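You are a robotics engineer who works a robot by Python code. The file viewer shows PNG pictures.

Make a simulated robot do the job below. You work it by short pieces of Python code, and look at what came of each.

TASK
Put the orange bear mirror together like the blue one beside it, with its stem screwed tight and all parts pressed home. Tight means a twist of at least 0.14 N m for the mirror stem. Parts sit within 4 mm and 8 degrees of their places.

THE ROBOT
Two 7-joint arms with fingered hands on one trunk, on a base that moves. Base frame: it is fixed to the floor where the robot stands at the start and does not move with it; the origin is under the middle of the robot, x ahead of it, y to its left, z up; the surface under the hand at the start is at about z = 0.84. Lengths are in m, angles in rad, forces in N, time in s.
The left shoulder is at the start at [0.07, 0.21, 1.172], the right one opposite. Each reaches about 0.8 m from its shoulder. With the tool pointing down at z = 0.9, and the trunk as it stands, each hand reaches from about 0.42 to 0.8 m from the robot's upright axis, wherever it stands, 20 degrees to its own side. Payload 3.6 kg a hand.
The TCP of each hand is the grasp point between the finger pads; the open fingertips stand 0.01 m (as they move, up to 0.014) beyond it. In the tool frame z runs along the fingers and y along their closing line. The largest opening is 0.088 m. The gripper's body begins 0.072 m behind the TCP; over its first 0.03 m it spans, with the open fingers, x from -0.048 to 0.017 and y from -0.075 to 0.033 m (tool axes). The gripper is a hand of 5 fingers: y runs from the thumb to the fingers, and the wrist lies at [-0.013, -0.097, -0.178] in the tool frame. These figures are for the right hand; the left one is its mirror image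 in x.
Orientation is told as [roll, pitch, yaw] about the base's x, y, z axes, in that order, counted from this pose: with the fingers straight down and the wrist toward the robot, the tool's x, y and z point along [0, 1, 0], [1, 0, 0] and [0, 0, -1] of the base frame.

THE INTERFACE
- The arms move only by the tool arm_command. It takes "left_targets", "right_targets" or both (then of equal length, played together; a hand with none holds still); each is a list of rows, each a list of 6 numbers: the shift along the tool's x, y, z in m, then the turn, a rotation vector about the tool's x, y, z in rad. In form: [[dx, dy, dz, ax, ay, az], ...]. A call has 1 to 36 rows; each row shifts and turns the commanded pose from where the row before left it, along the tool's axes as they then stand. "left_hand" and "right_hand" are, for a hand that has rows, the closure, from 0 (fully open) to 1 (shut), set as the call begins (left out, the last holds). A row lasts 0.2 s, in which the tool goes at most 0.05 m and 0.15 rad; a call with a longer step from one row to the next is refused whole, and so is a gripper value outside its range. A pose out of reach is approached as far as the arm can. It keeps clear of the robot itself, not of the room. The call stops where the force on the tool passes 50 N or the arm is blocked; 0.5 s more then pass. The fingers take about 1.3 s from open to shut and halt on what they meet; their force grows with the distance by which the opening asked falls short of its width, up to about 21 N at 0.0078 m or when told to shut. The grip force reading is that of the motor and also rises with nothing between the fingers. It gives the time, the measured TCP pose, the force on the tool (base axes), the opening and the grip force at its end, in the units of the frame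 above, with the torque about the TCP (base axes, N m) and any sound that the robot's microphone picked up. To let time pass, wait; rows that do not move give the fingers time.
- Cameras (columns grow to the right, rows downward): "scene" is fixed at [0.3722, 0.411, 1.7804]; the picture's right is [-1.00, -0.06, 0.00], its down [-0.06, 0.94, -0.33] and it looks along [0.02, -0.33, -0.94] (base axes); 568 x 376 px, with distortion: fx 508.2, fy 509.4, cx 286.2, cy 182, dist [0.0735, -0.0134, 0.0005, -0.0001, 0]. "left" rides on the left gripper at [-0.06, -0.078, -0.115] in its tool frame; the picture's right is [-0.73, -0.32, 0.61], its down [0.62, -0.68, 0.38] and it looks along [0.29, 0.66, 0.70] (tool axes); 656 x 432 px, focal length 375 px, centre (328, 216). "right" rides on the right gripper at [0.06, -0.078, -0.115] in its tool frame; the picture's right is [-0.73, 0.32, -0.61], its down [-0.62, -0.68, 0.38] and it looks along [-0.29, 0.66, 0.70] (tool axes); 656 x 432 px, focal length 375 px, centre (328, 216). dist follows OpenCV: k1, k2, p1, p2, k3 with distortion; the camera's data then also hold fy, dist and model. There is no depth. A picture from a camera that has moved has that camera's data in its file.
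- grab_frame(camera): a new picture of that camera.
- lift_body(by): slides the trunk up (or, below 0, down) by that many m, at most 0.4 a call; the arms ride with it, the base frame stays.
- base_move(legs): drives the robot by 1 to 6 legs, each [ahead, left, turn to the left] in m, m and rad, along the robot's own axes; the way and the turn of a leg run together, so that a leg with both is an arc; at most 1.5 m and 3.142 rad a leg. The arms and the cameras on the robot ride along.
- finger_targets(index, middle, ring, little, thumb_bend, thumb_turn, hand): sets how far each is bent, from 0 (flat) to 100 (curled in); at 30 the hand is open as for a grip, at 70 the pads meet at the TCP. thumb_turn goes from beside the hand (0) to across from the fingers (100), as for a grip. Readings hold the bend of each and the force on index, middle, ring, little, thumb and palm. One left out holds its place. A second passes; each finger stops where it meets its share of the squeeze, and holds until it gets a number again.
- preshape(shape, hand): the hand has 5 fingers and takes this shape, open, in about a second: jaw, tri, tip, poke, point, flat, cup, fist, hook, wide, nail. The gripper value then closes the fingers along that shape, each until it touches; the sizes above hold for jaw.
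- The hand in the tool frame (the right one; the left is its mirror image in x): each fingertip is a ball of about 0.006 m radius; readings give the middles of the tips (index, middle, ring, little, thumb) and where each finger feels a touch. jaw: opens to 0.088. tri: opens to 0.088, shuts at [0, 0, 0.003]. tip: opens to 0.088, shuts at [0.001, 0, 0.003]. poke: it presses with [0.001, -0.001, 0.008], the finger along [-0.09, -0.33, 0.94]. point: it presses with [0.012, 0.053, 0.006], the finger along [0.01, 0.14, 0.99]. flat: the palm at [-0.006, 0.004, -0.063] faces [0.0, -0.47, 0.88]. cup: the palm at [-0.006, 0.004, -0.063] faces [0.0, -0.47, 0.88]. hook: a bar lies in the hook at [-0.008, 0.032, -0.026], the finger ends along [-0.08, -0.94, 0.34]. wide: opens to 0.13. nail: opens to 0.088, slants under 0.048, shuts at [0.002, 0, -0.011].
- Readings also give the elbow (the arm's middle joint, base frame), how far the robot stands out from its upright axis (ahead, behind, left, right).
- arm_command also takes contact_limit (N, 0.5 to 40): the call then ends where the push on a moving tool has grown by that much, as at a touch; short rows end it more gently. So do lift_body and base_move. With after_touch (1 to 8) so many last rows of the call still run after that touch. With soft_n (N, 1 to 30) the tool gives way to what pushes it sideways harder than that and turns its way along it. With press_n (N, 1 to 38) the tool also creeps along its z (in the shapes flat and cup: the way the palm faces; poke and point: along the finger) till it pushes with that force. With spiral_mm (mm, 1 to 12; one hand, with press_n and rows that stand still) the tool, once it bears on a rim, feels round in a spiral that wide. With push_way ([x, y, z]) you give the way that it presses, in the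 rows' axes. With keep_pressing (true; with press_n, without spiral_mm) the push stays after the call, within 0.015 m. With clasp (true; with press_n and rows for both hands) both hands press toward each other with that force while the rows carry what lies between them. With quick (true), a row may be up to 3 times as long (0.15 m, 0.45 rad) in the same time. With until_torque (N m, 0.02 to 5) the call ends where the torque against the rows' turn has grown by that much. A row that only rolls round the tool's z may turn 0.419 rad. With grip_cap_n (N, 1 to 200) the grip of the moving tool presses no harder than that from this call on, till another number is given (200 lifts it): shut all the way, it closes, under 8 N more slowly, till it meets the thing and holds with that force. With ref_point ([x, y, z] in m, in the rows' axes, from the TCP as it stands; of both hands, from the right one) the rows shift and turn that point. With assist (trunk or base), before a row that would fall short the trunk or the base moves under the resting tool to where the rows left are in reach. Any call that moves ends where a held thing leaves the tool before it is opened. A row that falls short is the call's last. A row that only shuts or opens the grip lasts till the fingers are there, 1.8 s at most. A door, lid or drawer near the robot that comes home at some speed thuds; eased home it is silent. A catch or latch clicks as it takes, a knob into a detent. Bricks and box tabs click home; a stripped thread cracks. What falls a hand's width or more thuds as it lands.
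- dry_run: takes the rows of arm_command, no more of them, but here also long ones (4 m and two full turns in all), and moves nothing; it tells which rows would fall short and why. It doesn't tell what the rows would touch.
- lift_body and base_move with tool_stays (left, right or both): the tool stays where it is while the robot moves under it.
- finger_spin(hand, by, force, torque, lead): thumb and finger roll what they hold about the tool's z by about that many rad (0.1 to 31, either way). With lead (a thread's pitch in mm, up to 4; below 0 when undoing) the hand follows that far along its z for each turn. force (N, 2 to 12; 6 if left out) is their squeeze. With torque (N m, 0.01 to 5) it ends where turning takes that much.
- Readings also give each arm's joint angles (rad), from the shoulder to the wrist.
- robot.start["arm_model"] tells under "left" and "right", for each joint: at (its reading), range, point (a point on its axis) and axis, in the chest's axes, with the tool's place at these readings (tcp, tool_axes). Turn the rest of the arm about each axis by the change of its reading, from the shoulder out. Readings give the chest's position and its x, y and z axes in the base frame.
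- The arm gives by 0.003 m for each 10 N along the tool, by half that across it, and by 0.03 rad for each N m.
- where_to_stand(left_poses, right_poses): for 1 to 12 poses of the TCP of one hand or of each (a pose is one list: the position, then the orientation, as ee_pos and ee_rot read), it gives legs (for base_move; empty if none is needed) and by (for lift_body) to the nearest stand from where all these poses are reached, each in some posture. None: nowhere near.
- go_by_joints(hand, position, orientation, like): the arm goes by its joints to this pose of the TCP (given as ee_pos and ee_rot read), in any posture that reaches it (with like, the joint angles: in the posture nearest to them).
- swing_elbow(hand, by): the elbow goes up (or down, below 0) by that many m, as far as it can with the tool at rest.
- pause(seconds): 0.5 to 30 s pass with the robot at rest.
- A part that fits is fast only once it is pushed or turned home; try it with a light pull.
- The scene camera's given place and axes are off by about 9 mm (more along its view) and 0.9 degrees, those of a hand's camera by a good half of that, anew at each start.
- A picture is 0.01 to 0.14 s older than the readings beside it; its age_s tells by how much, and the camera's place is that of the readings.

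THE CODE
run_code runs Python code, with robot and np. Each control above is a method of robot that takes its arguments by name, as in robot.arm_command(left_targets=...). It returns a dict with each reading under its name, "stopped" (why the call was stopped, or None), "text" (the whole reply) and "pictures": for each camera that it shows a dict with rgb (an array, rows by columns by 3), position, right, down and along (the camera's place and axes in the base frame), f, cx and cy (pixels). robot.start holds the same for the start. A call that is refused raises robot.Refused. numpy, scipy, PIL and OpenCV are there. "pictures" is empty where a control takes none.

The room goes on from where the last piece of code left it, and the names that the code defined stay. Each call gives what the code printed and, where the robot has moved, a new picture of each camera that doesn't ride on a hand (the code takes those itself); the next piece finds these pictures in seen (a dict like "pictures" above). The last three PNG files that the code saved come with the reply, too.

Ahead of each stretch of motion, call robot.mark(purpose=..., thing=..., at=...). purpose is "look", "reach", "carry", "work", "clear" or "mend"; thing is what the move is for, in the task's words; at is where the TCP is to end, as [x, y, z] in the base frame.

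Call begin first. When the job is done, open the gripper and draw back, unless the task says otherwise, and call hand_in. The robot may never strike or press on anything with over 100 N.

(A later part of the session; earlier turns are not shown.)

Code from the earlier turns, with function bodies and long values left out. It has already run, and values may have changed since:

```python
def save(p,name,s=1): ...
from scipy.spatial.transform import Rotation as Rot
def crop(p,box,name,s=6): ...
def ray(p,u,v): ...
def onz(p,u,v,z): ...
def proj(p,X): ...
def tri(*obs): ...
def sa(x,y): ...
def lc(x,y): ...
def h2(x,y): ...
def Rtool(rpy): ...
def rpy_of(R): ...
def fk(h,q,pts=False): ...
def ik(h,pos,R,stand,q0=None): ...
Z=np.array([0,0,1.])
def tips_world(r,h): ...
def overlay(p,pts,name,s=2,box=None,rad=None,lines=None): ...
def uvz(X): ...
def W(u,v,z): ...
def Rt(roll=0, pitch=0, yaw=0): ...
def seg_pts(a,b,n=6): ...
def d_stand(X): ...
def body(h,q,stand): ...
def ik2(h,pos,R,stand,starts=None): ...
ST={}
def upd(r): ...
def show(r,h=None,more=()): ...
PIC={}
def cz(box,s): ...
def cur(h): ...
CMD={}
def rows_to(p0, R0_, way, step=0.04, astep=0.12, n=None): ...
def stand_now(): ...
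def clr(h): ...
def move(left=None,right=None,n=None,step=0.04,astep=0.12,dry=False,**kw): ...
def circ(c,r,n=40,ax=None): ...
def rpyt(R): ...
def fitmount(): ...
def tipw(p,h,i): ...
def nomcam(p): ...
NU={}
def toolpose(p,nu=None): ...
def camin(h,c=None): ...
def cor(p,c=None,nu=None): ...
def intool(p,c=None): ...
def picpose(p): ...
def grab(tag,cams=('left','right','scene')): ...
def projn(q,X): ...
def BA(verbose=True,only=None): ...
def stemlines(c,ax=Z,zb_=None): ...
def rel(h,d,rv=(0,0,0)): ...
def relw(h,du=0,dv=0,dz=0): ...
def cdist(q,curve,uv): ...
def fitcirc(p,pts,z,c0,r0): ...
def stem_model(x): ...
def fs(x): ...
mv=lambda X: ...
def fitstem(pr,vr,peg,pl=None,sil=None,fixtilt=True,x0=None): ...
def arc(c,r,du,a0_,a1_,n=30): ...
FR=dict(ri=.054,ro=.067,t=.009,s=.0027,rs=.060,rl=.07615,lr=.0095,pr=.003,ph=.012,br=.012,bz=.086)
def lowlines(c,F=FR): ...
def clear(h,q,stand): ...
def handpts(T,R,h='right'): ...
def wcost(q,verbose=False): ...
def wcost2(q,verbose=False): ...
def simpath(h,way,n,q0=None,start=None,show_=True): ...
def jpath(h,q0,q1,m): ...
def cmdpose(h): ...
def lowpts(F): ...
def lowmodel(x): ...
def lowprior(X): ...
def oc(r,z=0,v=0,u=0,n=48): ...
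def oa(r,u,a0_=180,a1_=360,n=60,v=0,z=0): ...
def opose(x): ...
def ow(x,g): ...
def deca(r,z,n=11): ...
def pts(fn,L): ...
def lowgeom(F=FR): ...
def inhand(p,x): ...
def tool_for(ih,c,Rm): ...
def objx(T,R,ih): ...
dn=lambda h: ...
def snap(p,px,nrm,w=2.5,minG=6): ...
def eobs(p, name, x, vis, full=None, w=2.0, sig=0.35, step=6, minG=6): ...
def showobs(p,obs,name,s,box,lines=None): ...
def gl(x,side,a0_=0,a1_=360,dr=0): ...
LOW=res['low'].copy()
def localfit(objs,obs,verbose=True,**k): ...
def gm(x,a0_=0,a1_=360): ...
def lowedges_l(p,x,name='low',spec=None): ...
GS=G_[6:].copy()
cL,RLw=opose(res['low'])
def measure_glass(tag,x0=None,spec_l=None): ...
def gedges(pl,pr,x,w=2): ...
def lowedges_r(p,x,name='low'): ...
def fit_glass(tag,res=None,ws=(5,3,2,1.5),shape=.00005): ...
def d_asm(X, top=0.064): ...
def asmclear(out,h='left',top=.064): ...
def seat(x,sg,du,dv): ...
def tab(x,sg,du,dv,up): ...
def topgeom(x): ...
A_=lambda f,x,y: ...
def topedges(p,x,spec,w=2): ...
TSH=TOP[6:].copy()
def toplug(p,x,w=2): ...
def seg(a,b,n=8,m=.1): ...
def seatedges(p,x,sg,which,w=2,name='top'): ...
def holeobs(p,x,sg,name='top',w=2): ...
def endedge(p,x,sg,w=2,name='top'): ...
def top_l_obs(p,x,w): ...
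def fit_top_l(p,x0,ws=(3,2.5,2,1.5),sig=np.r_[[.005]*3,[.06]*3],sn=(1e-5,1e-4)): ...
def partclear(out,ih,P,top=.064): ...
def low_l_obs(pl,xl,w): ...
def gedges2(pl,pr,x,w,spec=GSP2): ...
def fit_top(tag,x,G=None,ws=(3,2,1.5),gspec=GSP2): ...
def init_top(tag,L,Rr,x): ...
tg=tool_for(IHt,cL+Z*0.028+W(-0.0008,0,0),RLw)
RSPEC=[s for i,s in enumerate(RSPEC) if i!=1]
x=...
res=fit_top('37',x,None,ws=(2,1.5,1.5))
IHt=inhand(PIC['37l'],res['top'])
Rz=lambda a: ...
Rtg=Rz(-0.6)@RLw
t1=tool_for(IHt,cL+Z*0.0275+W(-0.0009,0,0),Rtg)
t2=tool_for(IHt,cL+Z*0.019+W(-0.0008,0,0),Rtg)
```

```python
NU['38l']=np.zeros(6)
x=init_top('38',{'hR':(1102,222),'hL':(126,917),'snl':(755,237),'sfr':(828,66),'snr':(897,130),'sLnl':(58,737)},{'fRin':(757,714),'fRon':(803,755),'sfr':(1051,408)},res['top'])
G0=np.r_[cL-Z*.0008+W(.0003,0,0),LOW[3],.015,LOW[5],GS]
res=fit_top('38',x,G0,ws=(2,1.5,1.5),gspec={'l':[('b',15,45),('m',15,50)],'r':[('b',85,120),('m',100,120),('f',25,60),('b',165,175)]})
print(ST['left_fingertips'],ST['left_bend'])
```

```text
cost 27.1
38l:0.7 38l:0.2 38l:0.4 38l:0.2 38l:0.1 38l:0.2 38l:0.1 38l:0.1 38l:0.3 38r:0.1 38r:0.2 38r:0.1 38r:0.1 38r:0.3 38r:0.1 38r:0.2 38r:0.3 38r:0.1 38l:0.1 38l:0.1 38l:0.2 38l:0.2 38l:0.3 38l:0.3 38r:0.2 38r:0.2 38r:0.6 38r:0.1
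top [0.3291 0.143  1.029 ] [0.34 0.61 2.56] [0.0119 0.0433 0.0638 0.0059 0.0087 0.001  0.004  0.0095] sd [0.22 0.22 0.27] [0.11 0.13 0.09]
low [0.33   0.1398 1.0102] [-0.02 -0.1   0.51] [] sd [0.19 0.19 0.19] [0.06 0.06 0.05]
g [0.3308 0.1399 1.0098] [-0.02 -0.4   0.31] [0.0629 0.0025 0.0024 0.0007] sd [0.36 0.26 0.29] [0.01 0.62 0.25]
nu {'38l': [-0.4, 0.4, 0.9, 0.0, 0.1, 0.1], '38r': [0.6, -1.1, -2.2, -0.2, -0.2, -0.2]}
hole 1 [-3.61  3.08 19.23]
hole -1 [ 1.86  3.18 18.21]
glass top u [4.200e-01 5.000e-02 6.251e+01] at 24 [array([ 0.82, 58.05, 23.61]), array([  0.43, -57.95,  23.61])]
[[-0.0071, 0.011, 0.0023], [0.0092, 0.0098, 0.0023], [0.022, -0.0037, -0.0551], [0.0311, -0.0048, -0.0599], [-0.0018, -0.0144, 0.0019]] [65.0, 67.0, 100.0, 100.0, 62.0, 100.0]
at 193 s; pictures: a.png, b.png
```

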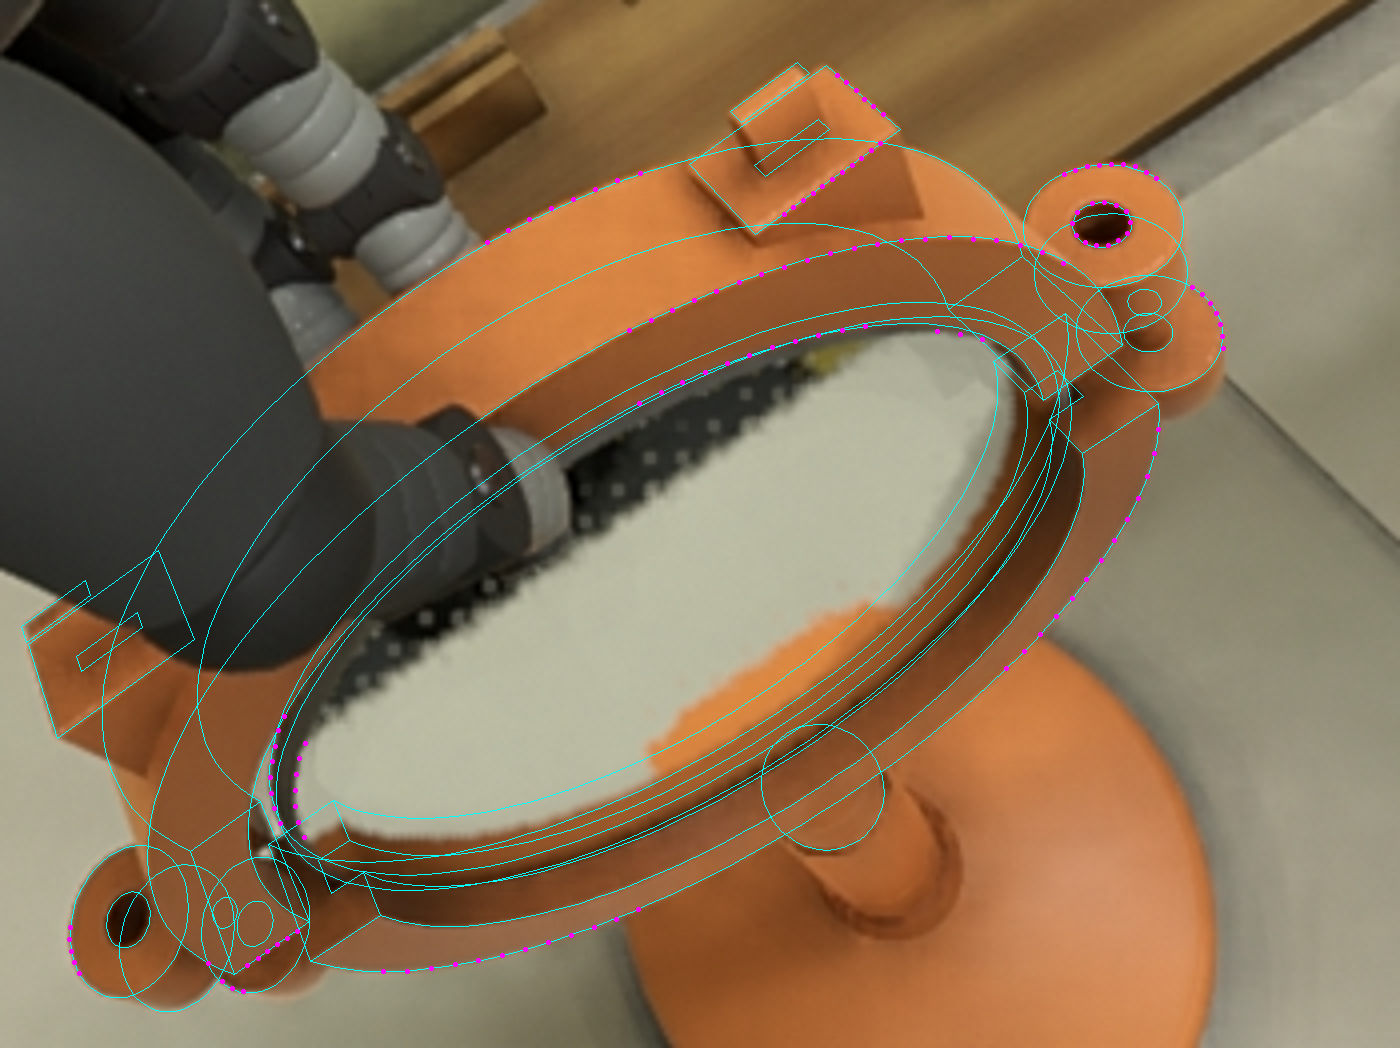

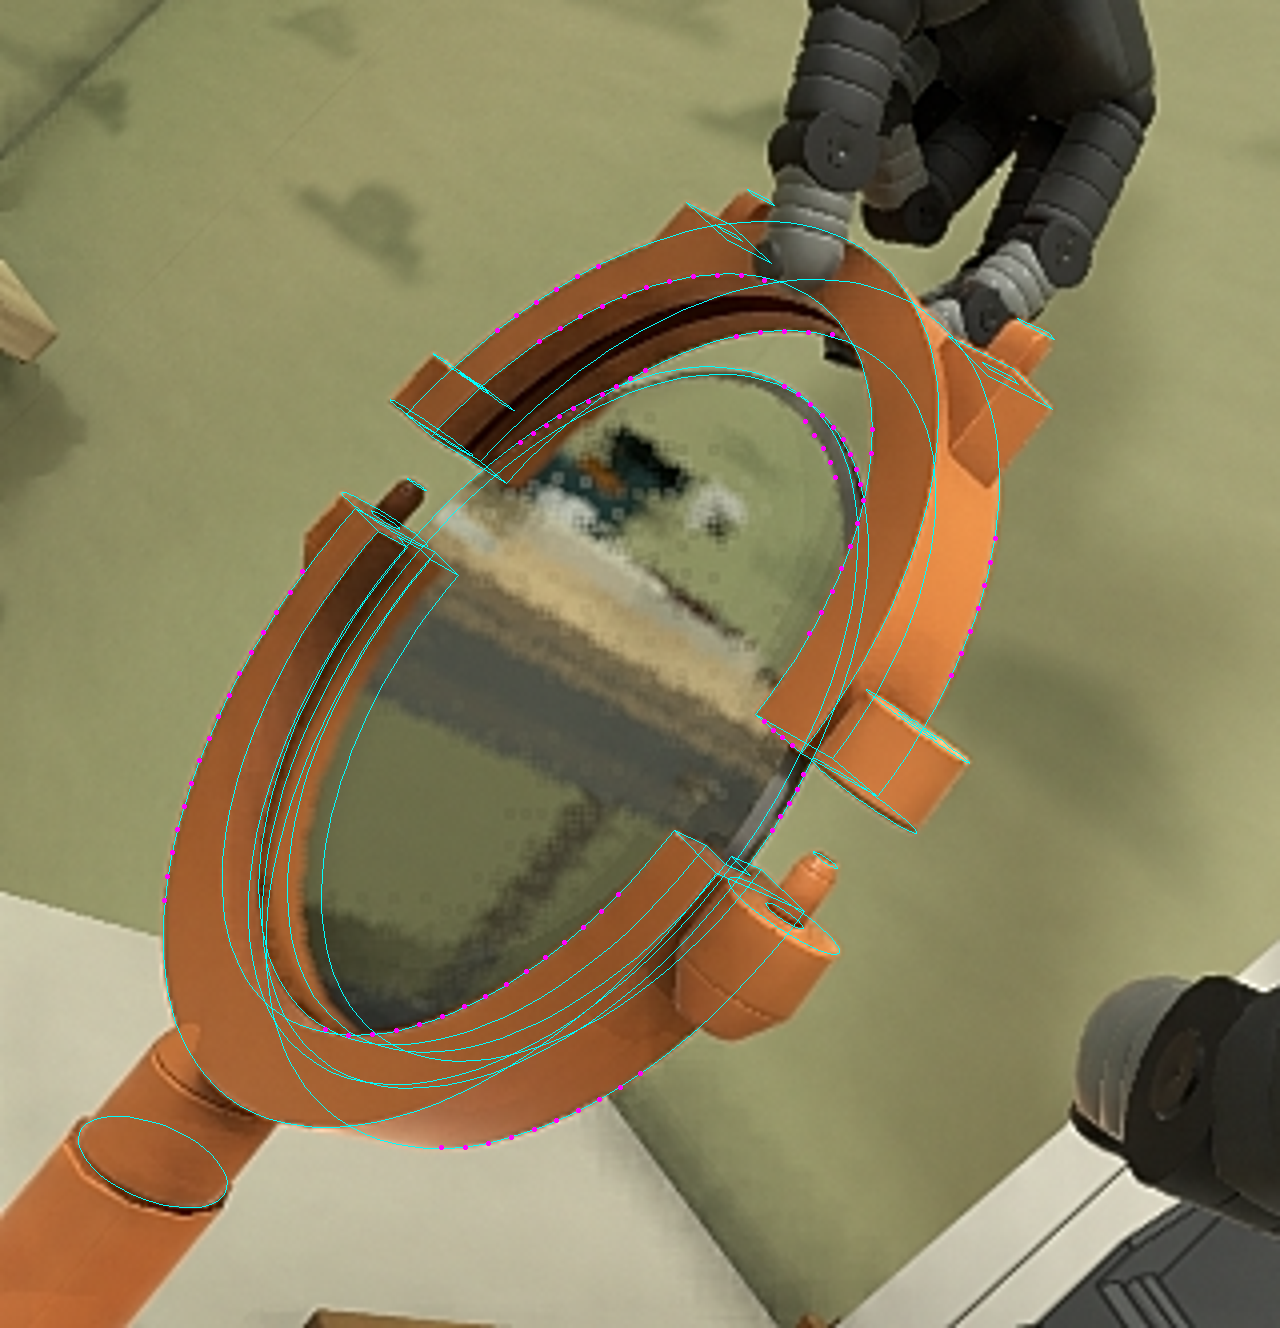

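```python
IHt=inhand(PIC['38l'],res['top']);CMD['left']=toolpose(PIC['38l'])
Rtg=Rz(-0.5)@RLw
t1=tool_for(IHt,cL+Z*0.019+W(0.0004,0.003,0),Rtg);t2=tool_for(IHt,cL+Z*0.018+W(0.0003,-0.0003,0),Rtg);t3=tool_for(IHt,cL+Z*0.0115+W(0.0001,-0.0003,0),Rtg)
print(uvz(t1[0]),rpyt(t1[1]))
r=move(left=[t1,t2,t3],n=[2,1,2],contact_limit=2)
grab('39',('left','right'));NU['39r']=NU['38r'].copy()
crop(PIC['39l'],(240,170,590,432),'a.png',4);crop(PIC['39r'],(0,100,320,432),'b.png',4)
```

```text
[0.332  0.1447 1.0951] [-13.6   -2.45  -6.7 ]
t 195.2 stopped: stopped in row 5 (left hand): the force on the tool changed by as much as was asked; the commanded pose now lies on the row's line, as far along as the tool got
left uvz [0.3313 0.1411 1.0884] rpy [-13.6  -2.   -6.4] F [0.7, -0.1, 0.5] M [0.03, -0.02, 0.06] gap 0.0101 grip 21.2 ff [11.5, 9.9, 0.0, 0.1, 21.0, 0.1] q [2.356, 0.41, -2.154, 2.51, 1.103, -1.147, 2.468]
  > left_touch: [[-0.0084, 0.0068, 0.0033], [0.0087, 0.0068, 0.0034], -, -, [0.0002, -0.0108, 0.0016]]
  > left joints allow a turn about the tool's z of: [0.0, -1.92]
  > stopped in row 5 (left hand): the force on the tool changed by as much as was asked; the commanded pose now lies on the row's line, as far along as the tool got
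at 195 s; pictures: scene, a.png, b.png
```

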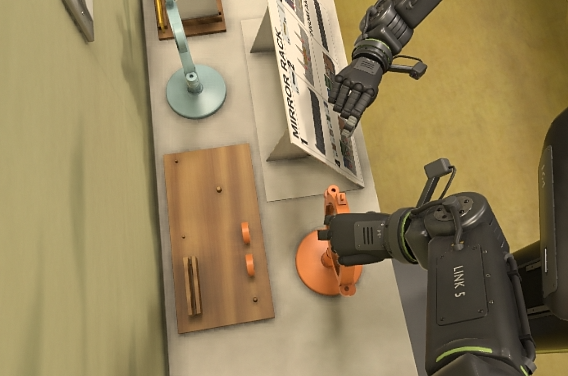

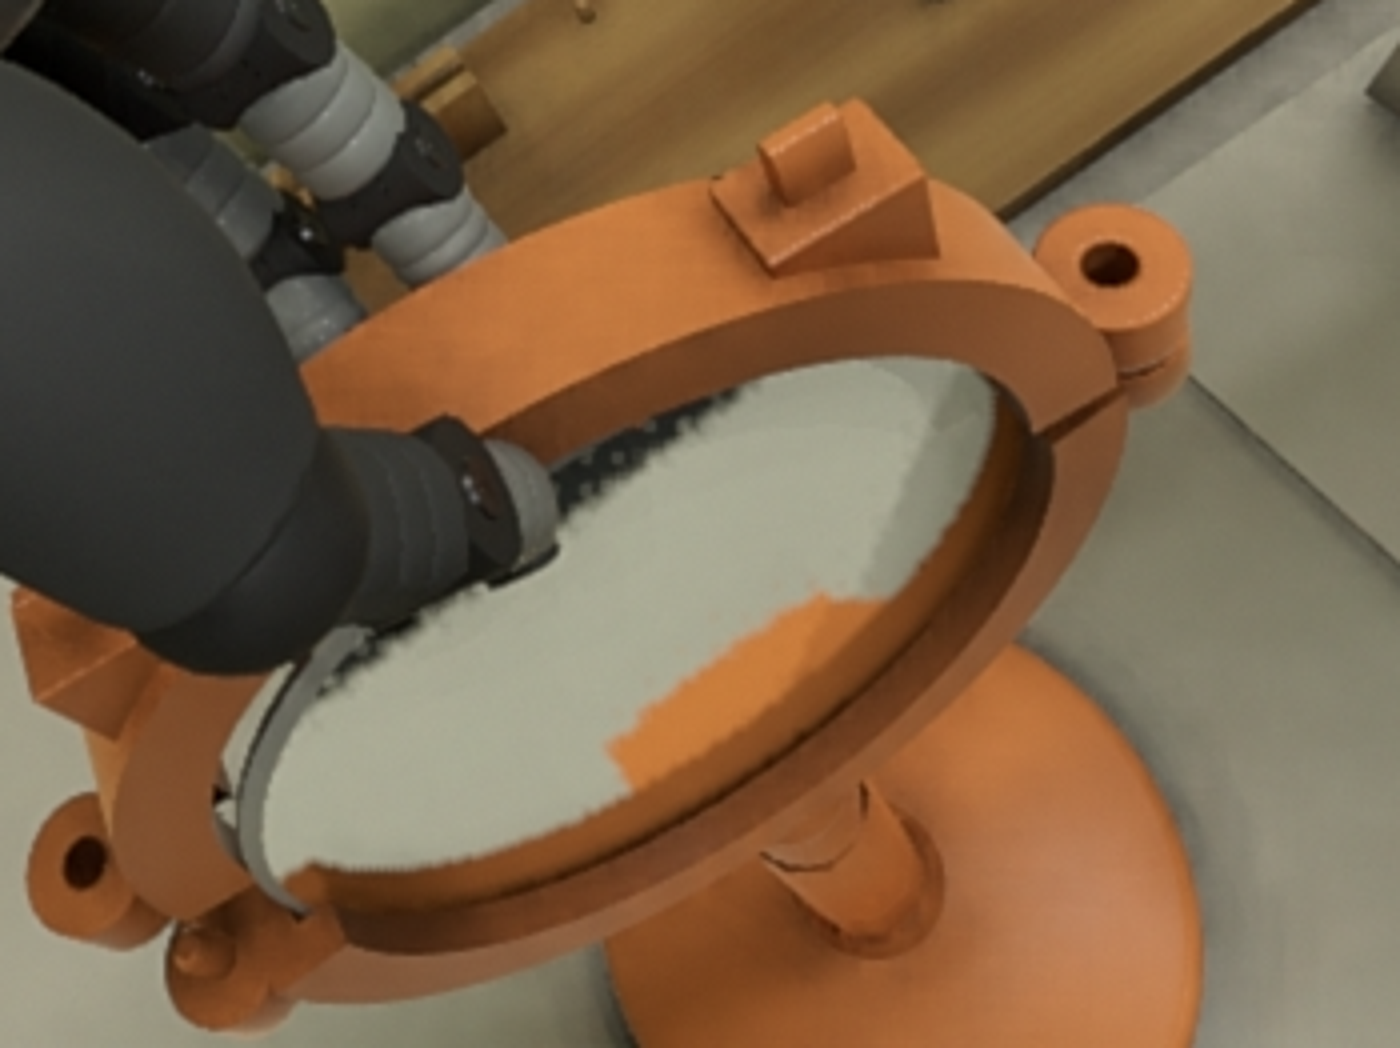

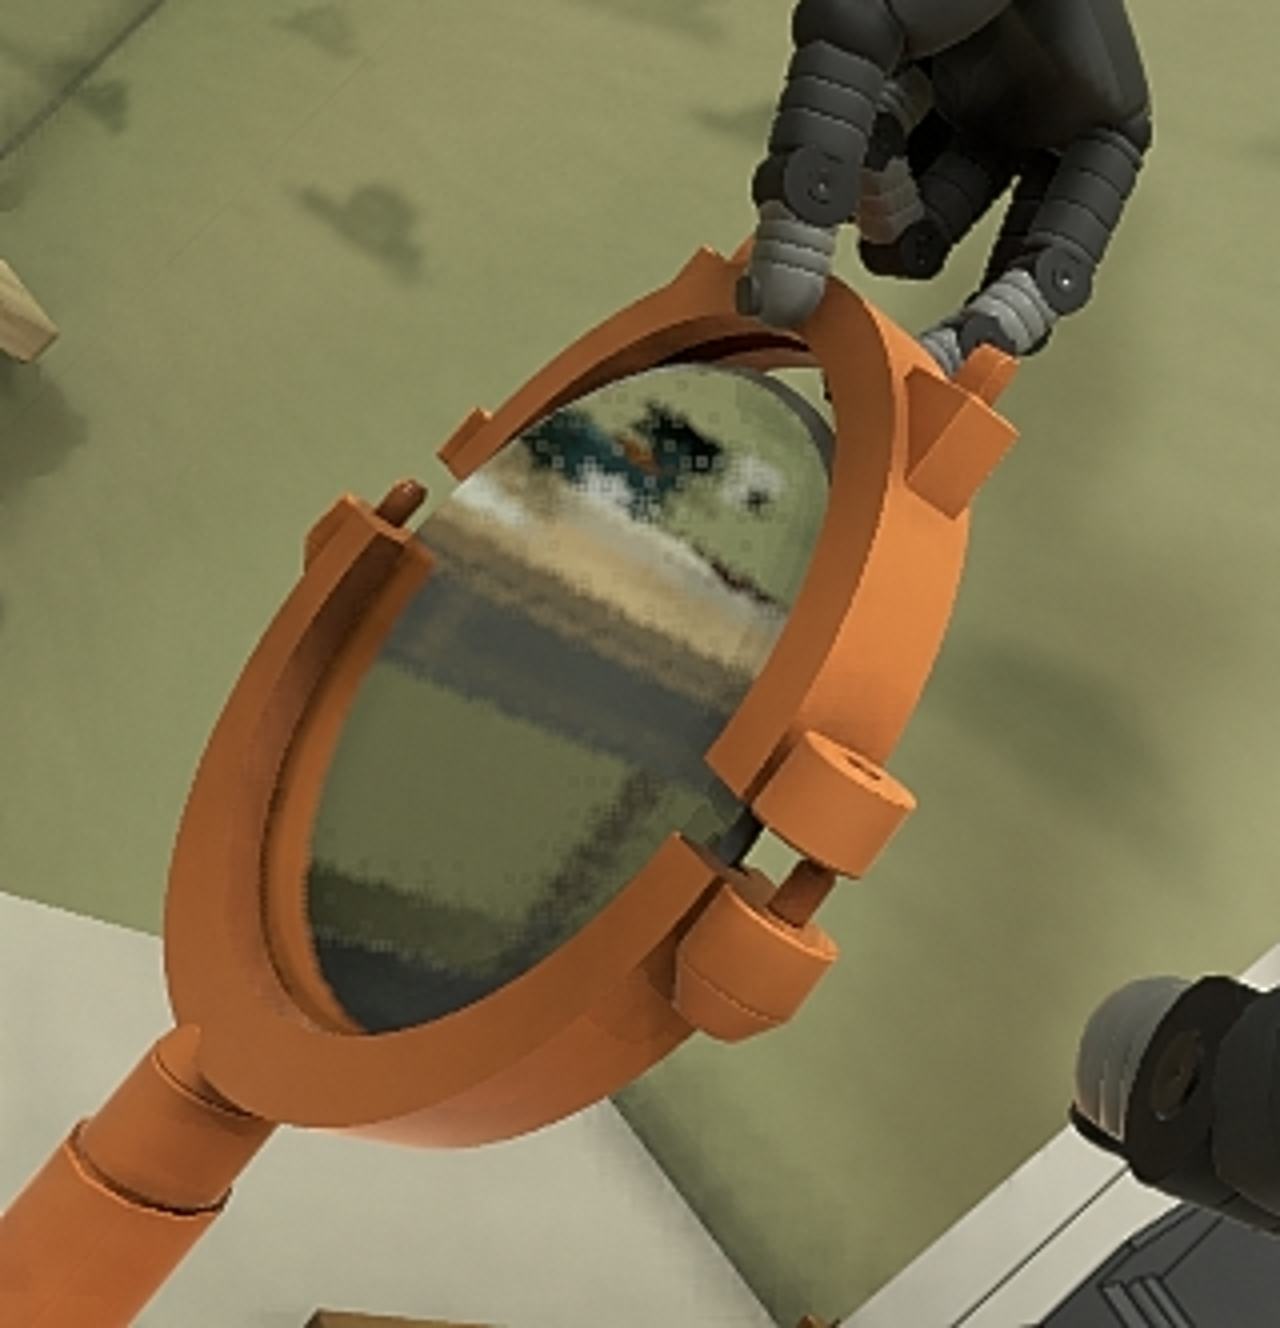

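```python
NU['39l']=np.zeros(6)
x=init_top('39',{'hR':(1110,263),'hL':(85,862),'snl':(772,270),'sfr':(858,98),'snr':(925,172),'sLnl':(37,700)},{'fRin':(706,757),'fRon':(748,803),'sfr':(1018,436)},res['top'])
TSPR=[('ro',-1,18,42),('ri',-1,35,80),('ri',-1,130,170),('ro',1,143,165)]
G0=np.r_[cL-Z*.0008+W(-.0003,0,0),LOW[3],-.015,LOW[5],GS]
res=fit_top('39',x,G0,ws=(2,1.5,1.5),gspec={'l':[('b',10,45),('m',10,50)],'r':[('b',85,110),('m',100,112),('f',5,70)]})
print(ST['left_fingertips'],ST['left_bend'])
```

```text
cost 26.4
39l:0.4 39l:0.3 39l:0.5 39l:0.1 39l:0.1 39l:0.1 39l:0.1 39l:0.1 39l:0.1 39r:0.1 39r:0.6 39r:0.3 39r:0.2 39r:0.1 39r:0.2 39r:0.2 39r:0.1 39l:0.1 39l:0.1 39l:0.2 39l:0.2 39l:0.6 39l:0.1 39r:0.3 39r:0.1 39r:0.6
top [0.3334 0.1419 1.0227] [ 2.18 -2.57 -4.13] [0.0119 0.0433 0.0638 0.0059 0.0087 0.001  0.004  0.0095] sd [0.22 0.22 0.28] [0.1  0.12 0.09]
low [0.3301 0.1398 1.0102] [-0.02 -0.09  0.51] [] sd [0.19 0.19 0.19] [0.06 0.06 0.05]
g [0.3298 0.14   1.0097] [-0.02 -1.32  0.43] [0.0629 0.0025 0.0024 0.0007] sd [0.68 0.3  0.3 ] [0.01 0.66 0.52]
nu {'39l': [0.1, 1.7, 2.0, 0.0, -0.0, 0.0], '39r': [0.8, -1.0, -2.2, -0.2, -0.2, -0.2]}
hole 1 [ 9.51  1.67 15.47]
hole -1 [-2.71  2.28  9.39]
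glass top u [-1.64  0.12 62.34] at 24 [array([-0.72, 58.12, 23.45]), array([ -0.88, -57.88,  23.45])]
[[-0.0091, 0.0097, 0.0034], [0.0092, 0.0098, 0.0023], [0.022, -0.0037, -0.0551], [0.0311, -0.0048, -0.0599], [0.0001, -0.014, 0.0015]] [66.0, 67.0, 100.0, 100.0, 62.0, 100.0]
at 195 s; pictures: a.png, b.png
```

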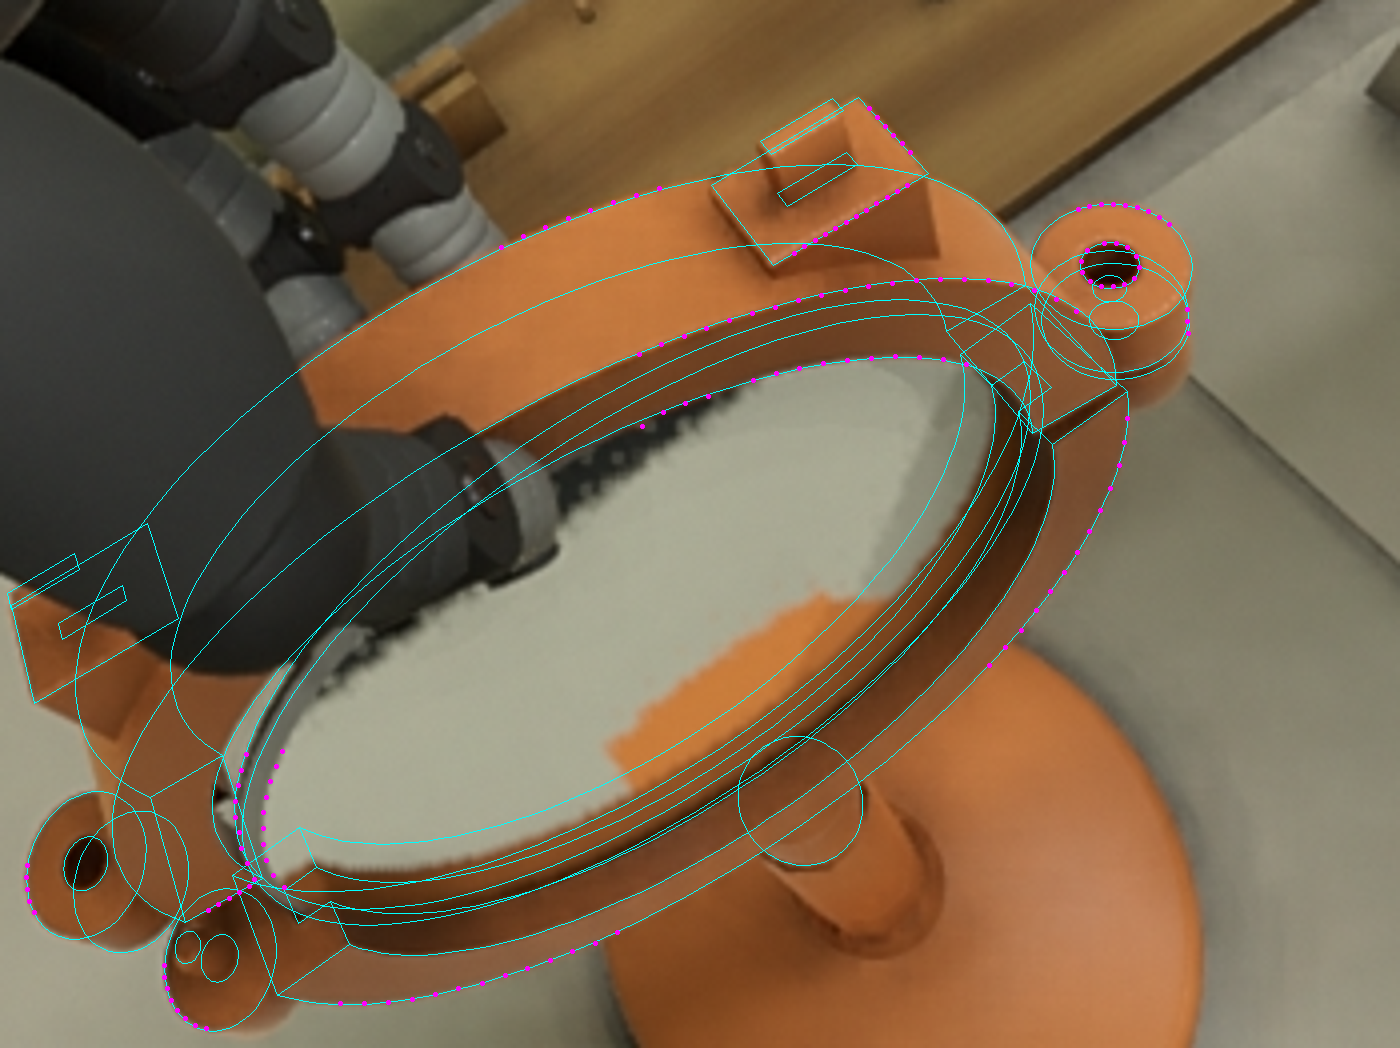

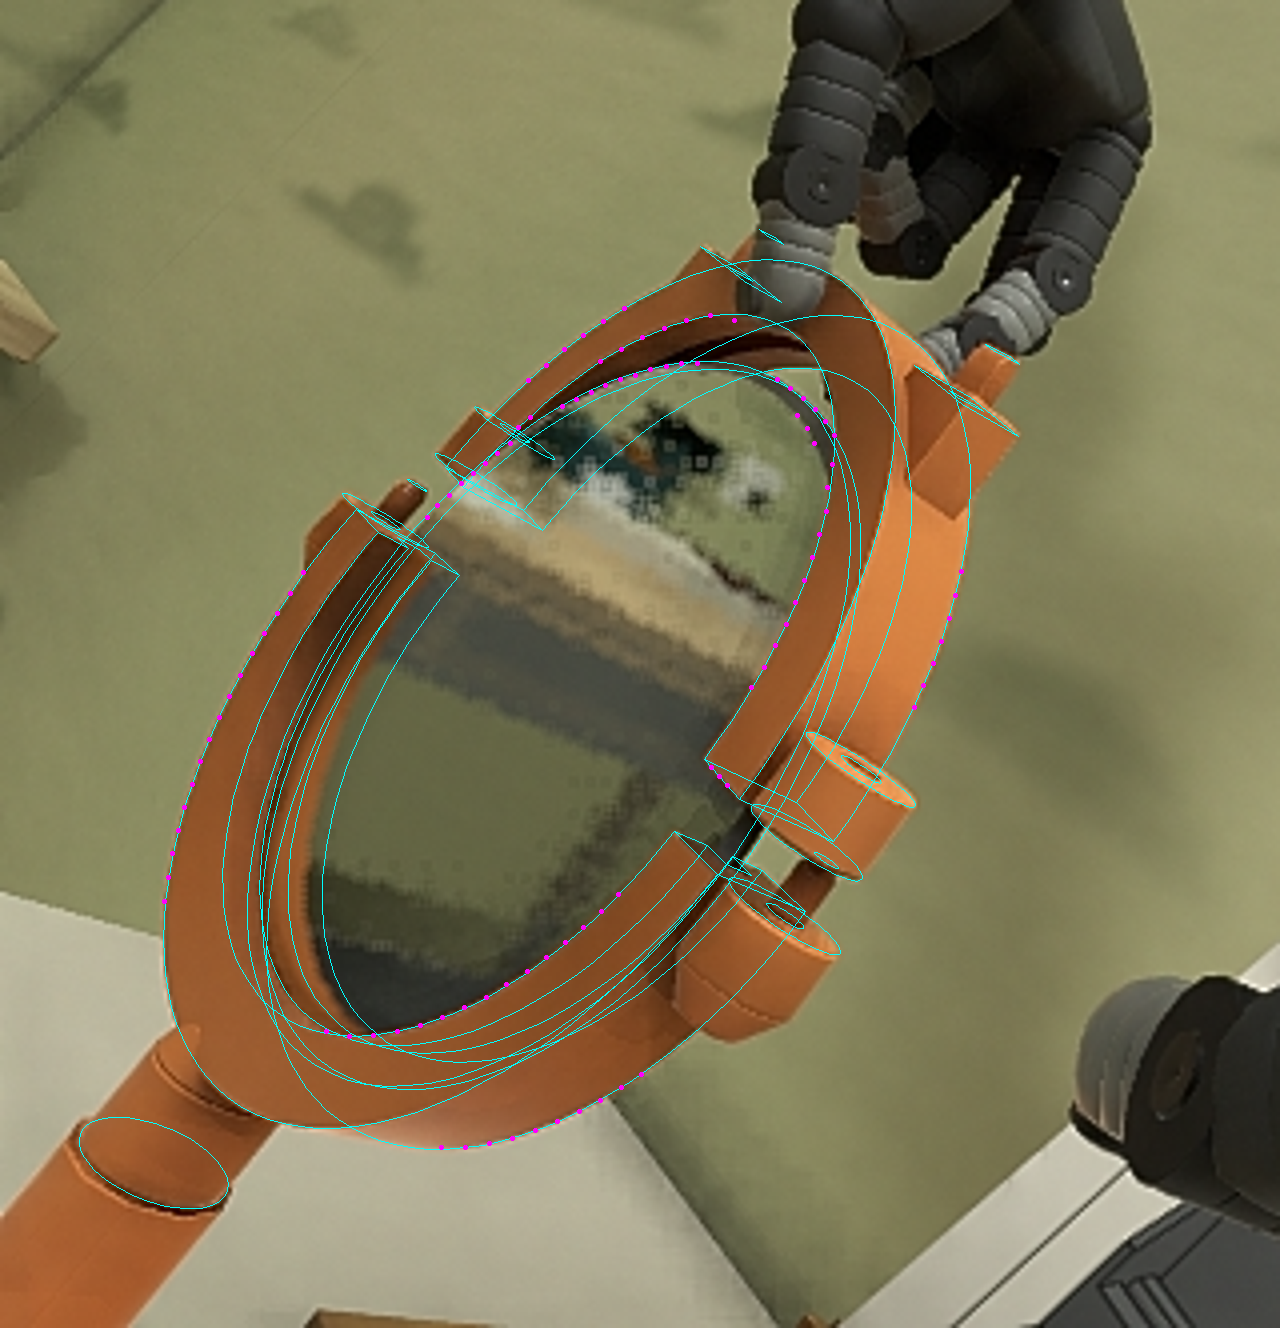

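```python
IHt=inhand(PIC['39l'],res['top']);CMD['left']=toolpose(PIC['39l'])
t0=relw('left',0,0,0.008)
t1=tool_for(IHt,cL+Z*0.0235+W(-0.0004,0.0018,0),RLw)
print(uvz(t1[0]),rpyt(t1[1]))
robot.mark(purpose="mend",thing="top frame half",at=list(map(float,t1[0])))
r=move(left=[t0,t1],n=[1,3],grip_cap_n=15)
grab('40',('left','right'));NU['40r']=NU['39r'].copy()
crop(PIC['40l'],(240,170,590,432),'a.png',4);crop(PIC['40r'],(0,100,320,432),'b.png',4)
print(ST['left_fingertips'],ST['left_bend'])
```

```text
[0.3315 0.1438 1.0993] [-16.16   0.25  -1.7 ]
t 196.7 stopped: None
left uvz [0.3288 0.1442 1.0994] rpy [-16.    0.1  -2. ] F [-0.1, 0.1, -0.6] M [-0.01, 0.01, 0.03] gap 0.0103 grip 14.6 ff [7.3, 7.2, 0.0, 0.1, 14.4, 0.2] q [2.374, 0.447, -2.122, 2.512, 1.178, -1.154, 2.499]
  > left_touch: [[-0.0058, 0.0064, 0.0032], [0.0076, 0.0071, 0.0024], -, -, [0.0012, -0.0109, 0.0037]]
  > left joints allow a turn about the tool's z of: [0.0, -1.92]
[[-0.0069, 0.0099, 0.0028], [0.0061, 0.0113, 0.0026], [0.022, -0.0037, -0.0551], [0.0311, -0.0048, -0.0599], [0.0016, -0.0149, 0.0017]] [67.0, 66.0, 100.0, 100.0, 63.0, 100.0]
at 197 s; pictures: scene, a.png, b.png
```

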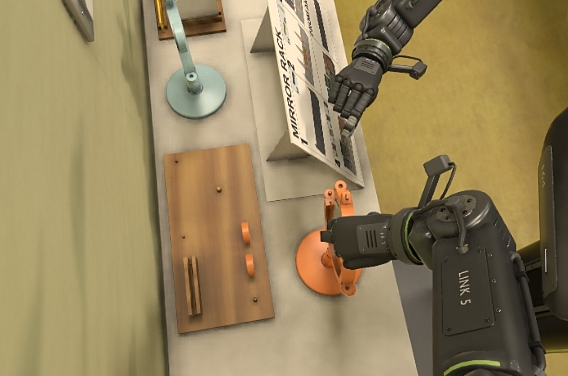

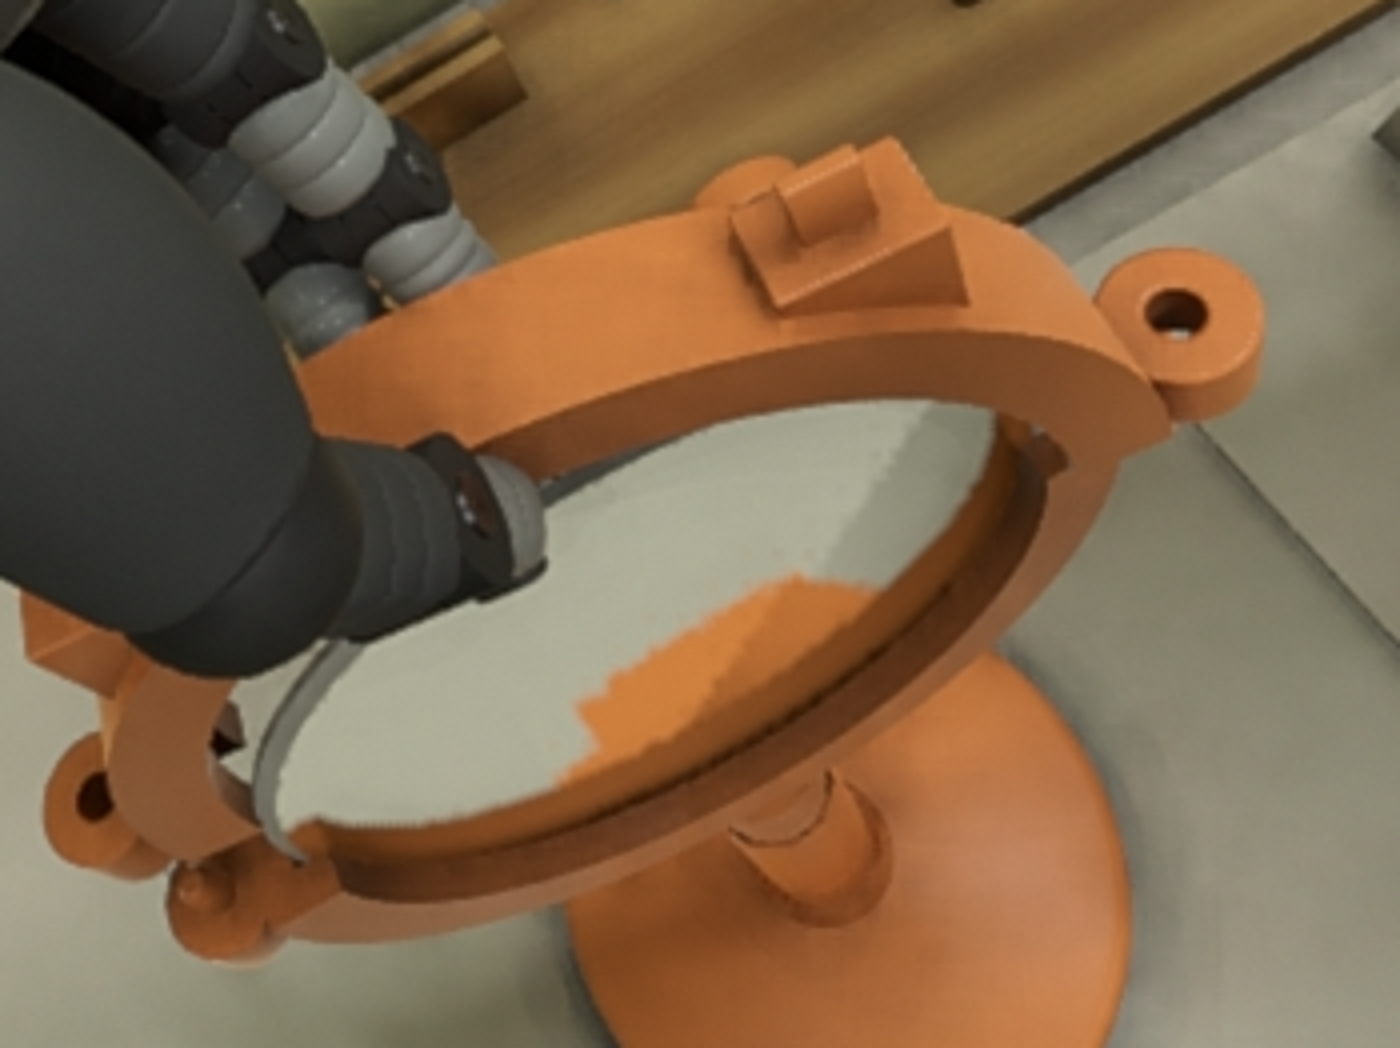

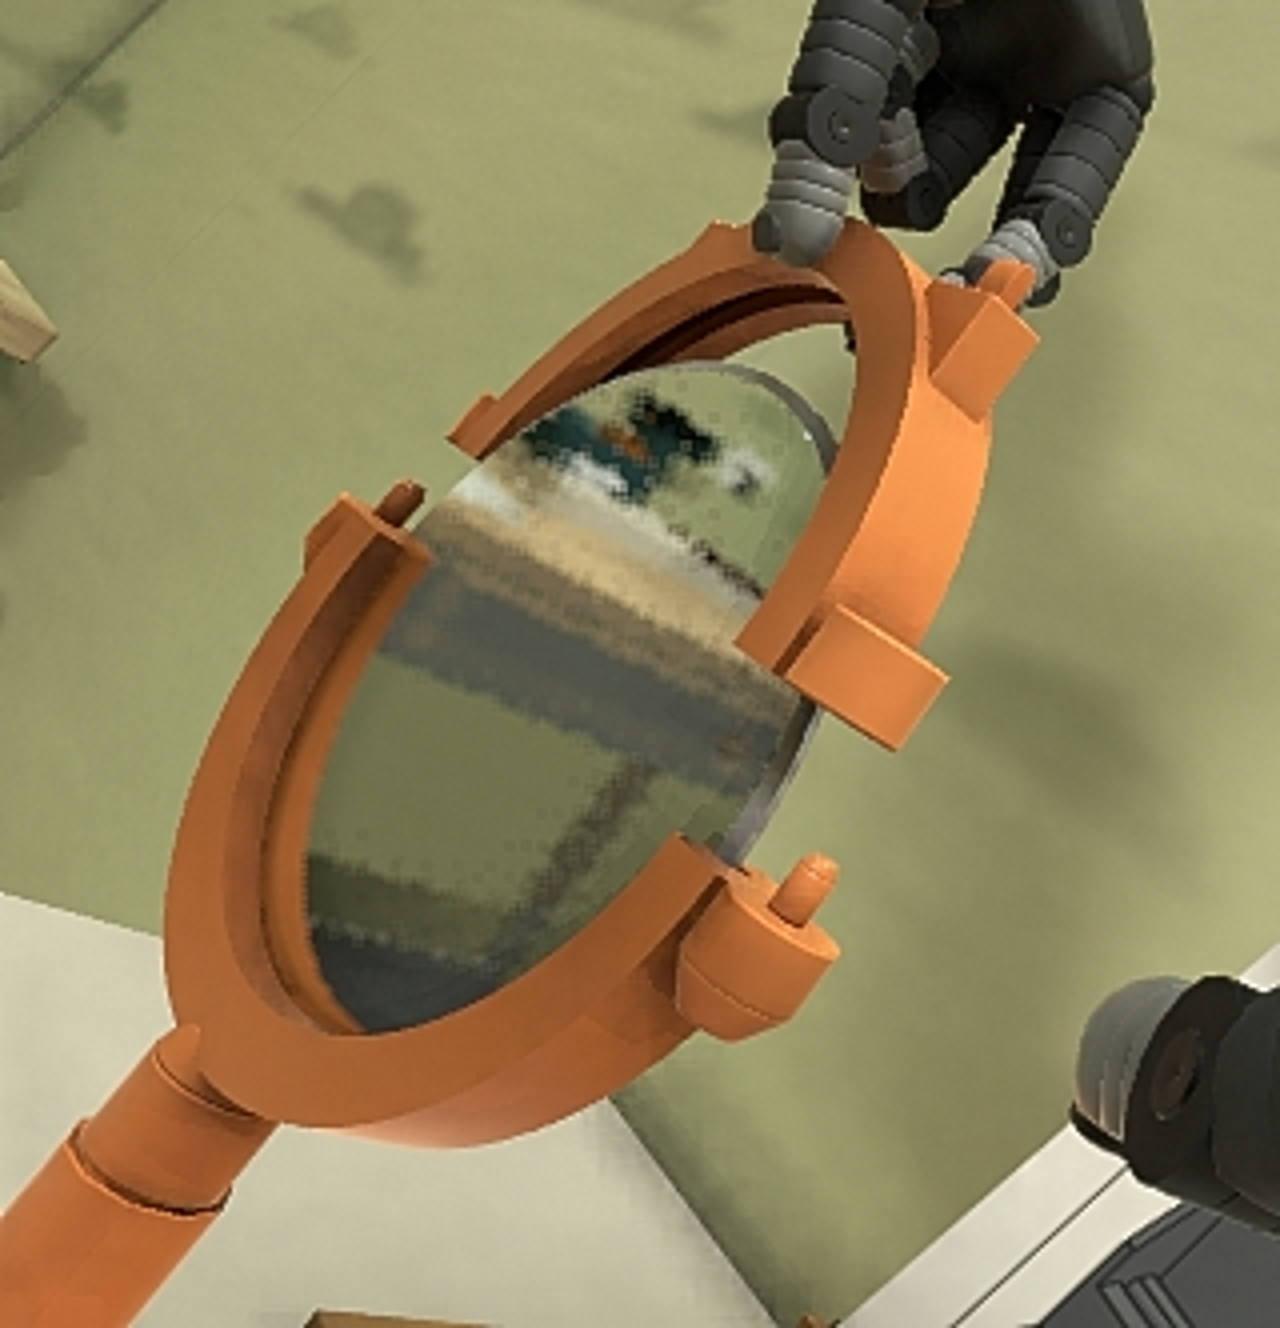

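```python
NU['40l']=np.zeros(6)
x=init_top('40',{'hR':(1176,312),'hL':(97,796),'snl':(780,307),'sfr':(892,137),'snr':(950,222),'sLnl':(27,657)},{'fRin':(734,643),'fRon':(775,675),'sfr':(1039,340)},res['top'])
G0=np.r_[cL-Z*.0008+W(-.0003,0,0),LOW[3],-.02,LOW[5],GS]
res=fit_top('40',x,G0,ws=(2,1.5,1.5),gspec={'l':[('b',10,45),('m',10,50)],'r':[('b',85,110),('m',100,112),('f',5,70)]})
def lipgap(res):
    c,Rm=opose(res['low']);o={}
    for sg in(1,-1):
        for du in(-FR['t'],-FR['s'],FR['s'],FR['t']):
            q=Rm.T@(ow(res['top'],[du,sg*FR['ri'],0])-c);o[(sg,round(du*1000,1))]=(round(q[0]*1000,1),round((np.hypot(q[1],q[2]+.0007)-.0629)*1000,1))
    return o
print(lipgap(res))
```

```text
cost 34.0
40l:0.3 40l:0.4 40l:0.4 40l:0.6 40l:0.5 40l:0.1 40l:0.1 40l:0.1 40l:0.2 40r:0.1 40r:0.1 40r:0.2 40r:0.1 40r:0.1 40r:0.2 40r:0.1 40r:0.1 40l:0.1 40l:0.2 40l:1.3 40l:0.2 40l:0.3 40l:0.3 40r:0.4 40r:0.1 40r:0.5
top [0.3276 0.1404 1.0328] [-2.43  0.04 -7.27] [0.0119 0.0433 0.0638 0.0059 0.0087 0.001  0.004  0.0095] sd [0.23 0.24 0.3 ] [0.1  0.12 0.08]
low [0.3301 0.1399 1.0103] [-0.02 -0.1   0.52] [] sd [0.19 0.19 0.19] [0.06 0.06 0.05]
g [0.3298 0.1399 1.0097] [-0.02 -1.59  0.58] [0.0629 0.0025 0.0024 0.0007] sd [0.7  0.3  0.31] [0.01 0.69 0.52]
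nu {'40l': [-0.1, 1.0, 1.7, -0.0, 0.0, -0.0], '40r': [0.8, -1.0, -2.3, -0.1, -0.2, -0.2]}
hole 1 [ 7.87 -0.24 19.37]
hole -1 [-12.77   1.3   25.83]
glass top u [-1.95  0.09 62.3 ] at 24 [array([-1.01, 58.08, 23.4 ]), array([ -0.88, -57.92,  23.42])]
{(1, np.float64(-8.9)): (np.float64(-3.4), np.float64(-0.1)), (1, np.float64(-2.6)): (np.float64(2.9), np.float64(-0.9)), (1, np.float64(2.6)): (np.float64(8.0), np.float64(-1.5)), (1, np.float64(8.9)): (np.float64(14.3), np.float64(-2.4)), (-1, np.float64(-8.9)): (np.float64(-19.2), np.float64(-1.5)), (-1, np.float64(-2.6)): (np.float64(-12.9), np.float64(-0.7)), (-1, np.float64(2.6)): (np.float64(-7.8), np.float64(-0.0)), (-1, np.float64(8.9)): (np.float64(-1.5), np.float64(0.8))}
at 197 s; pictures: a.png, b.png
```

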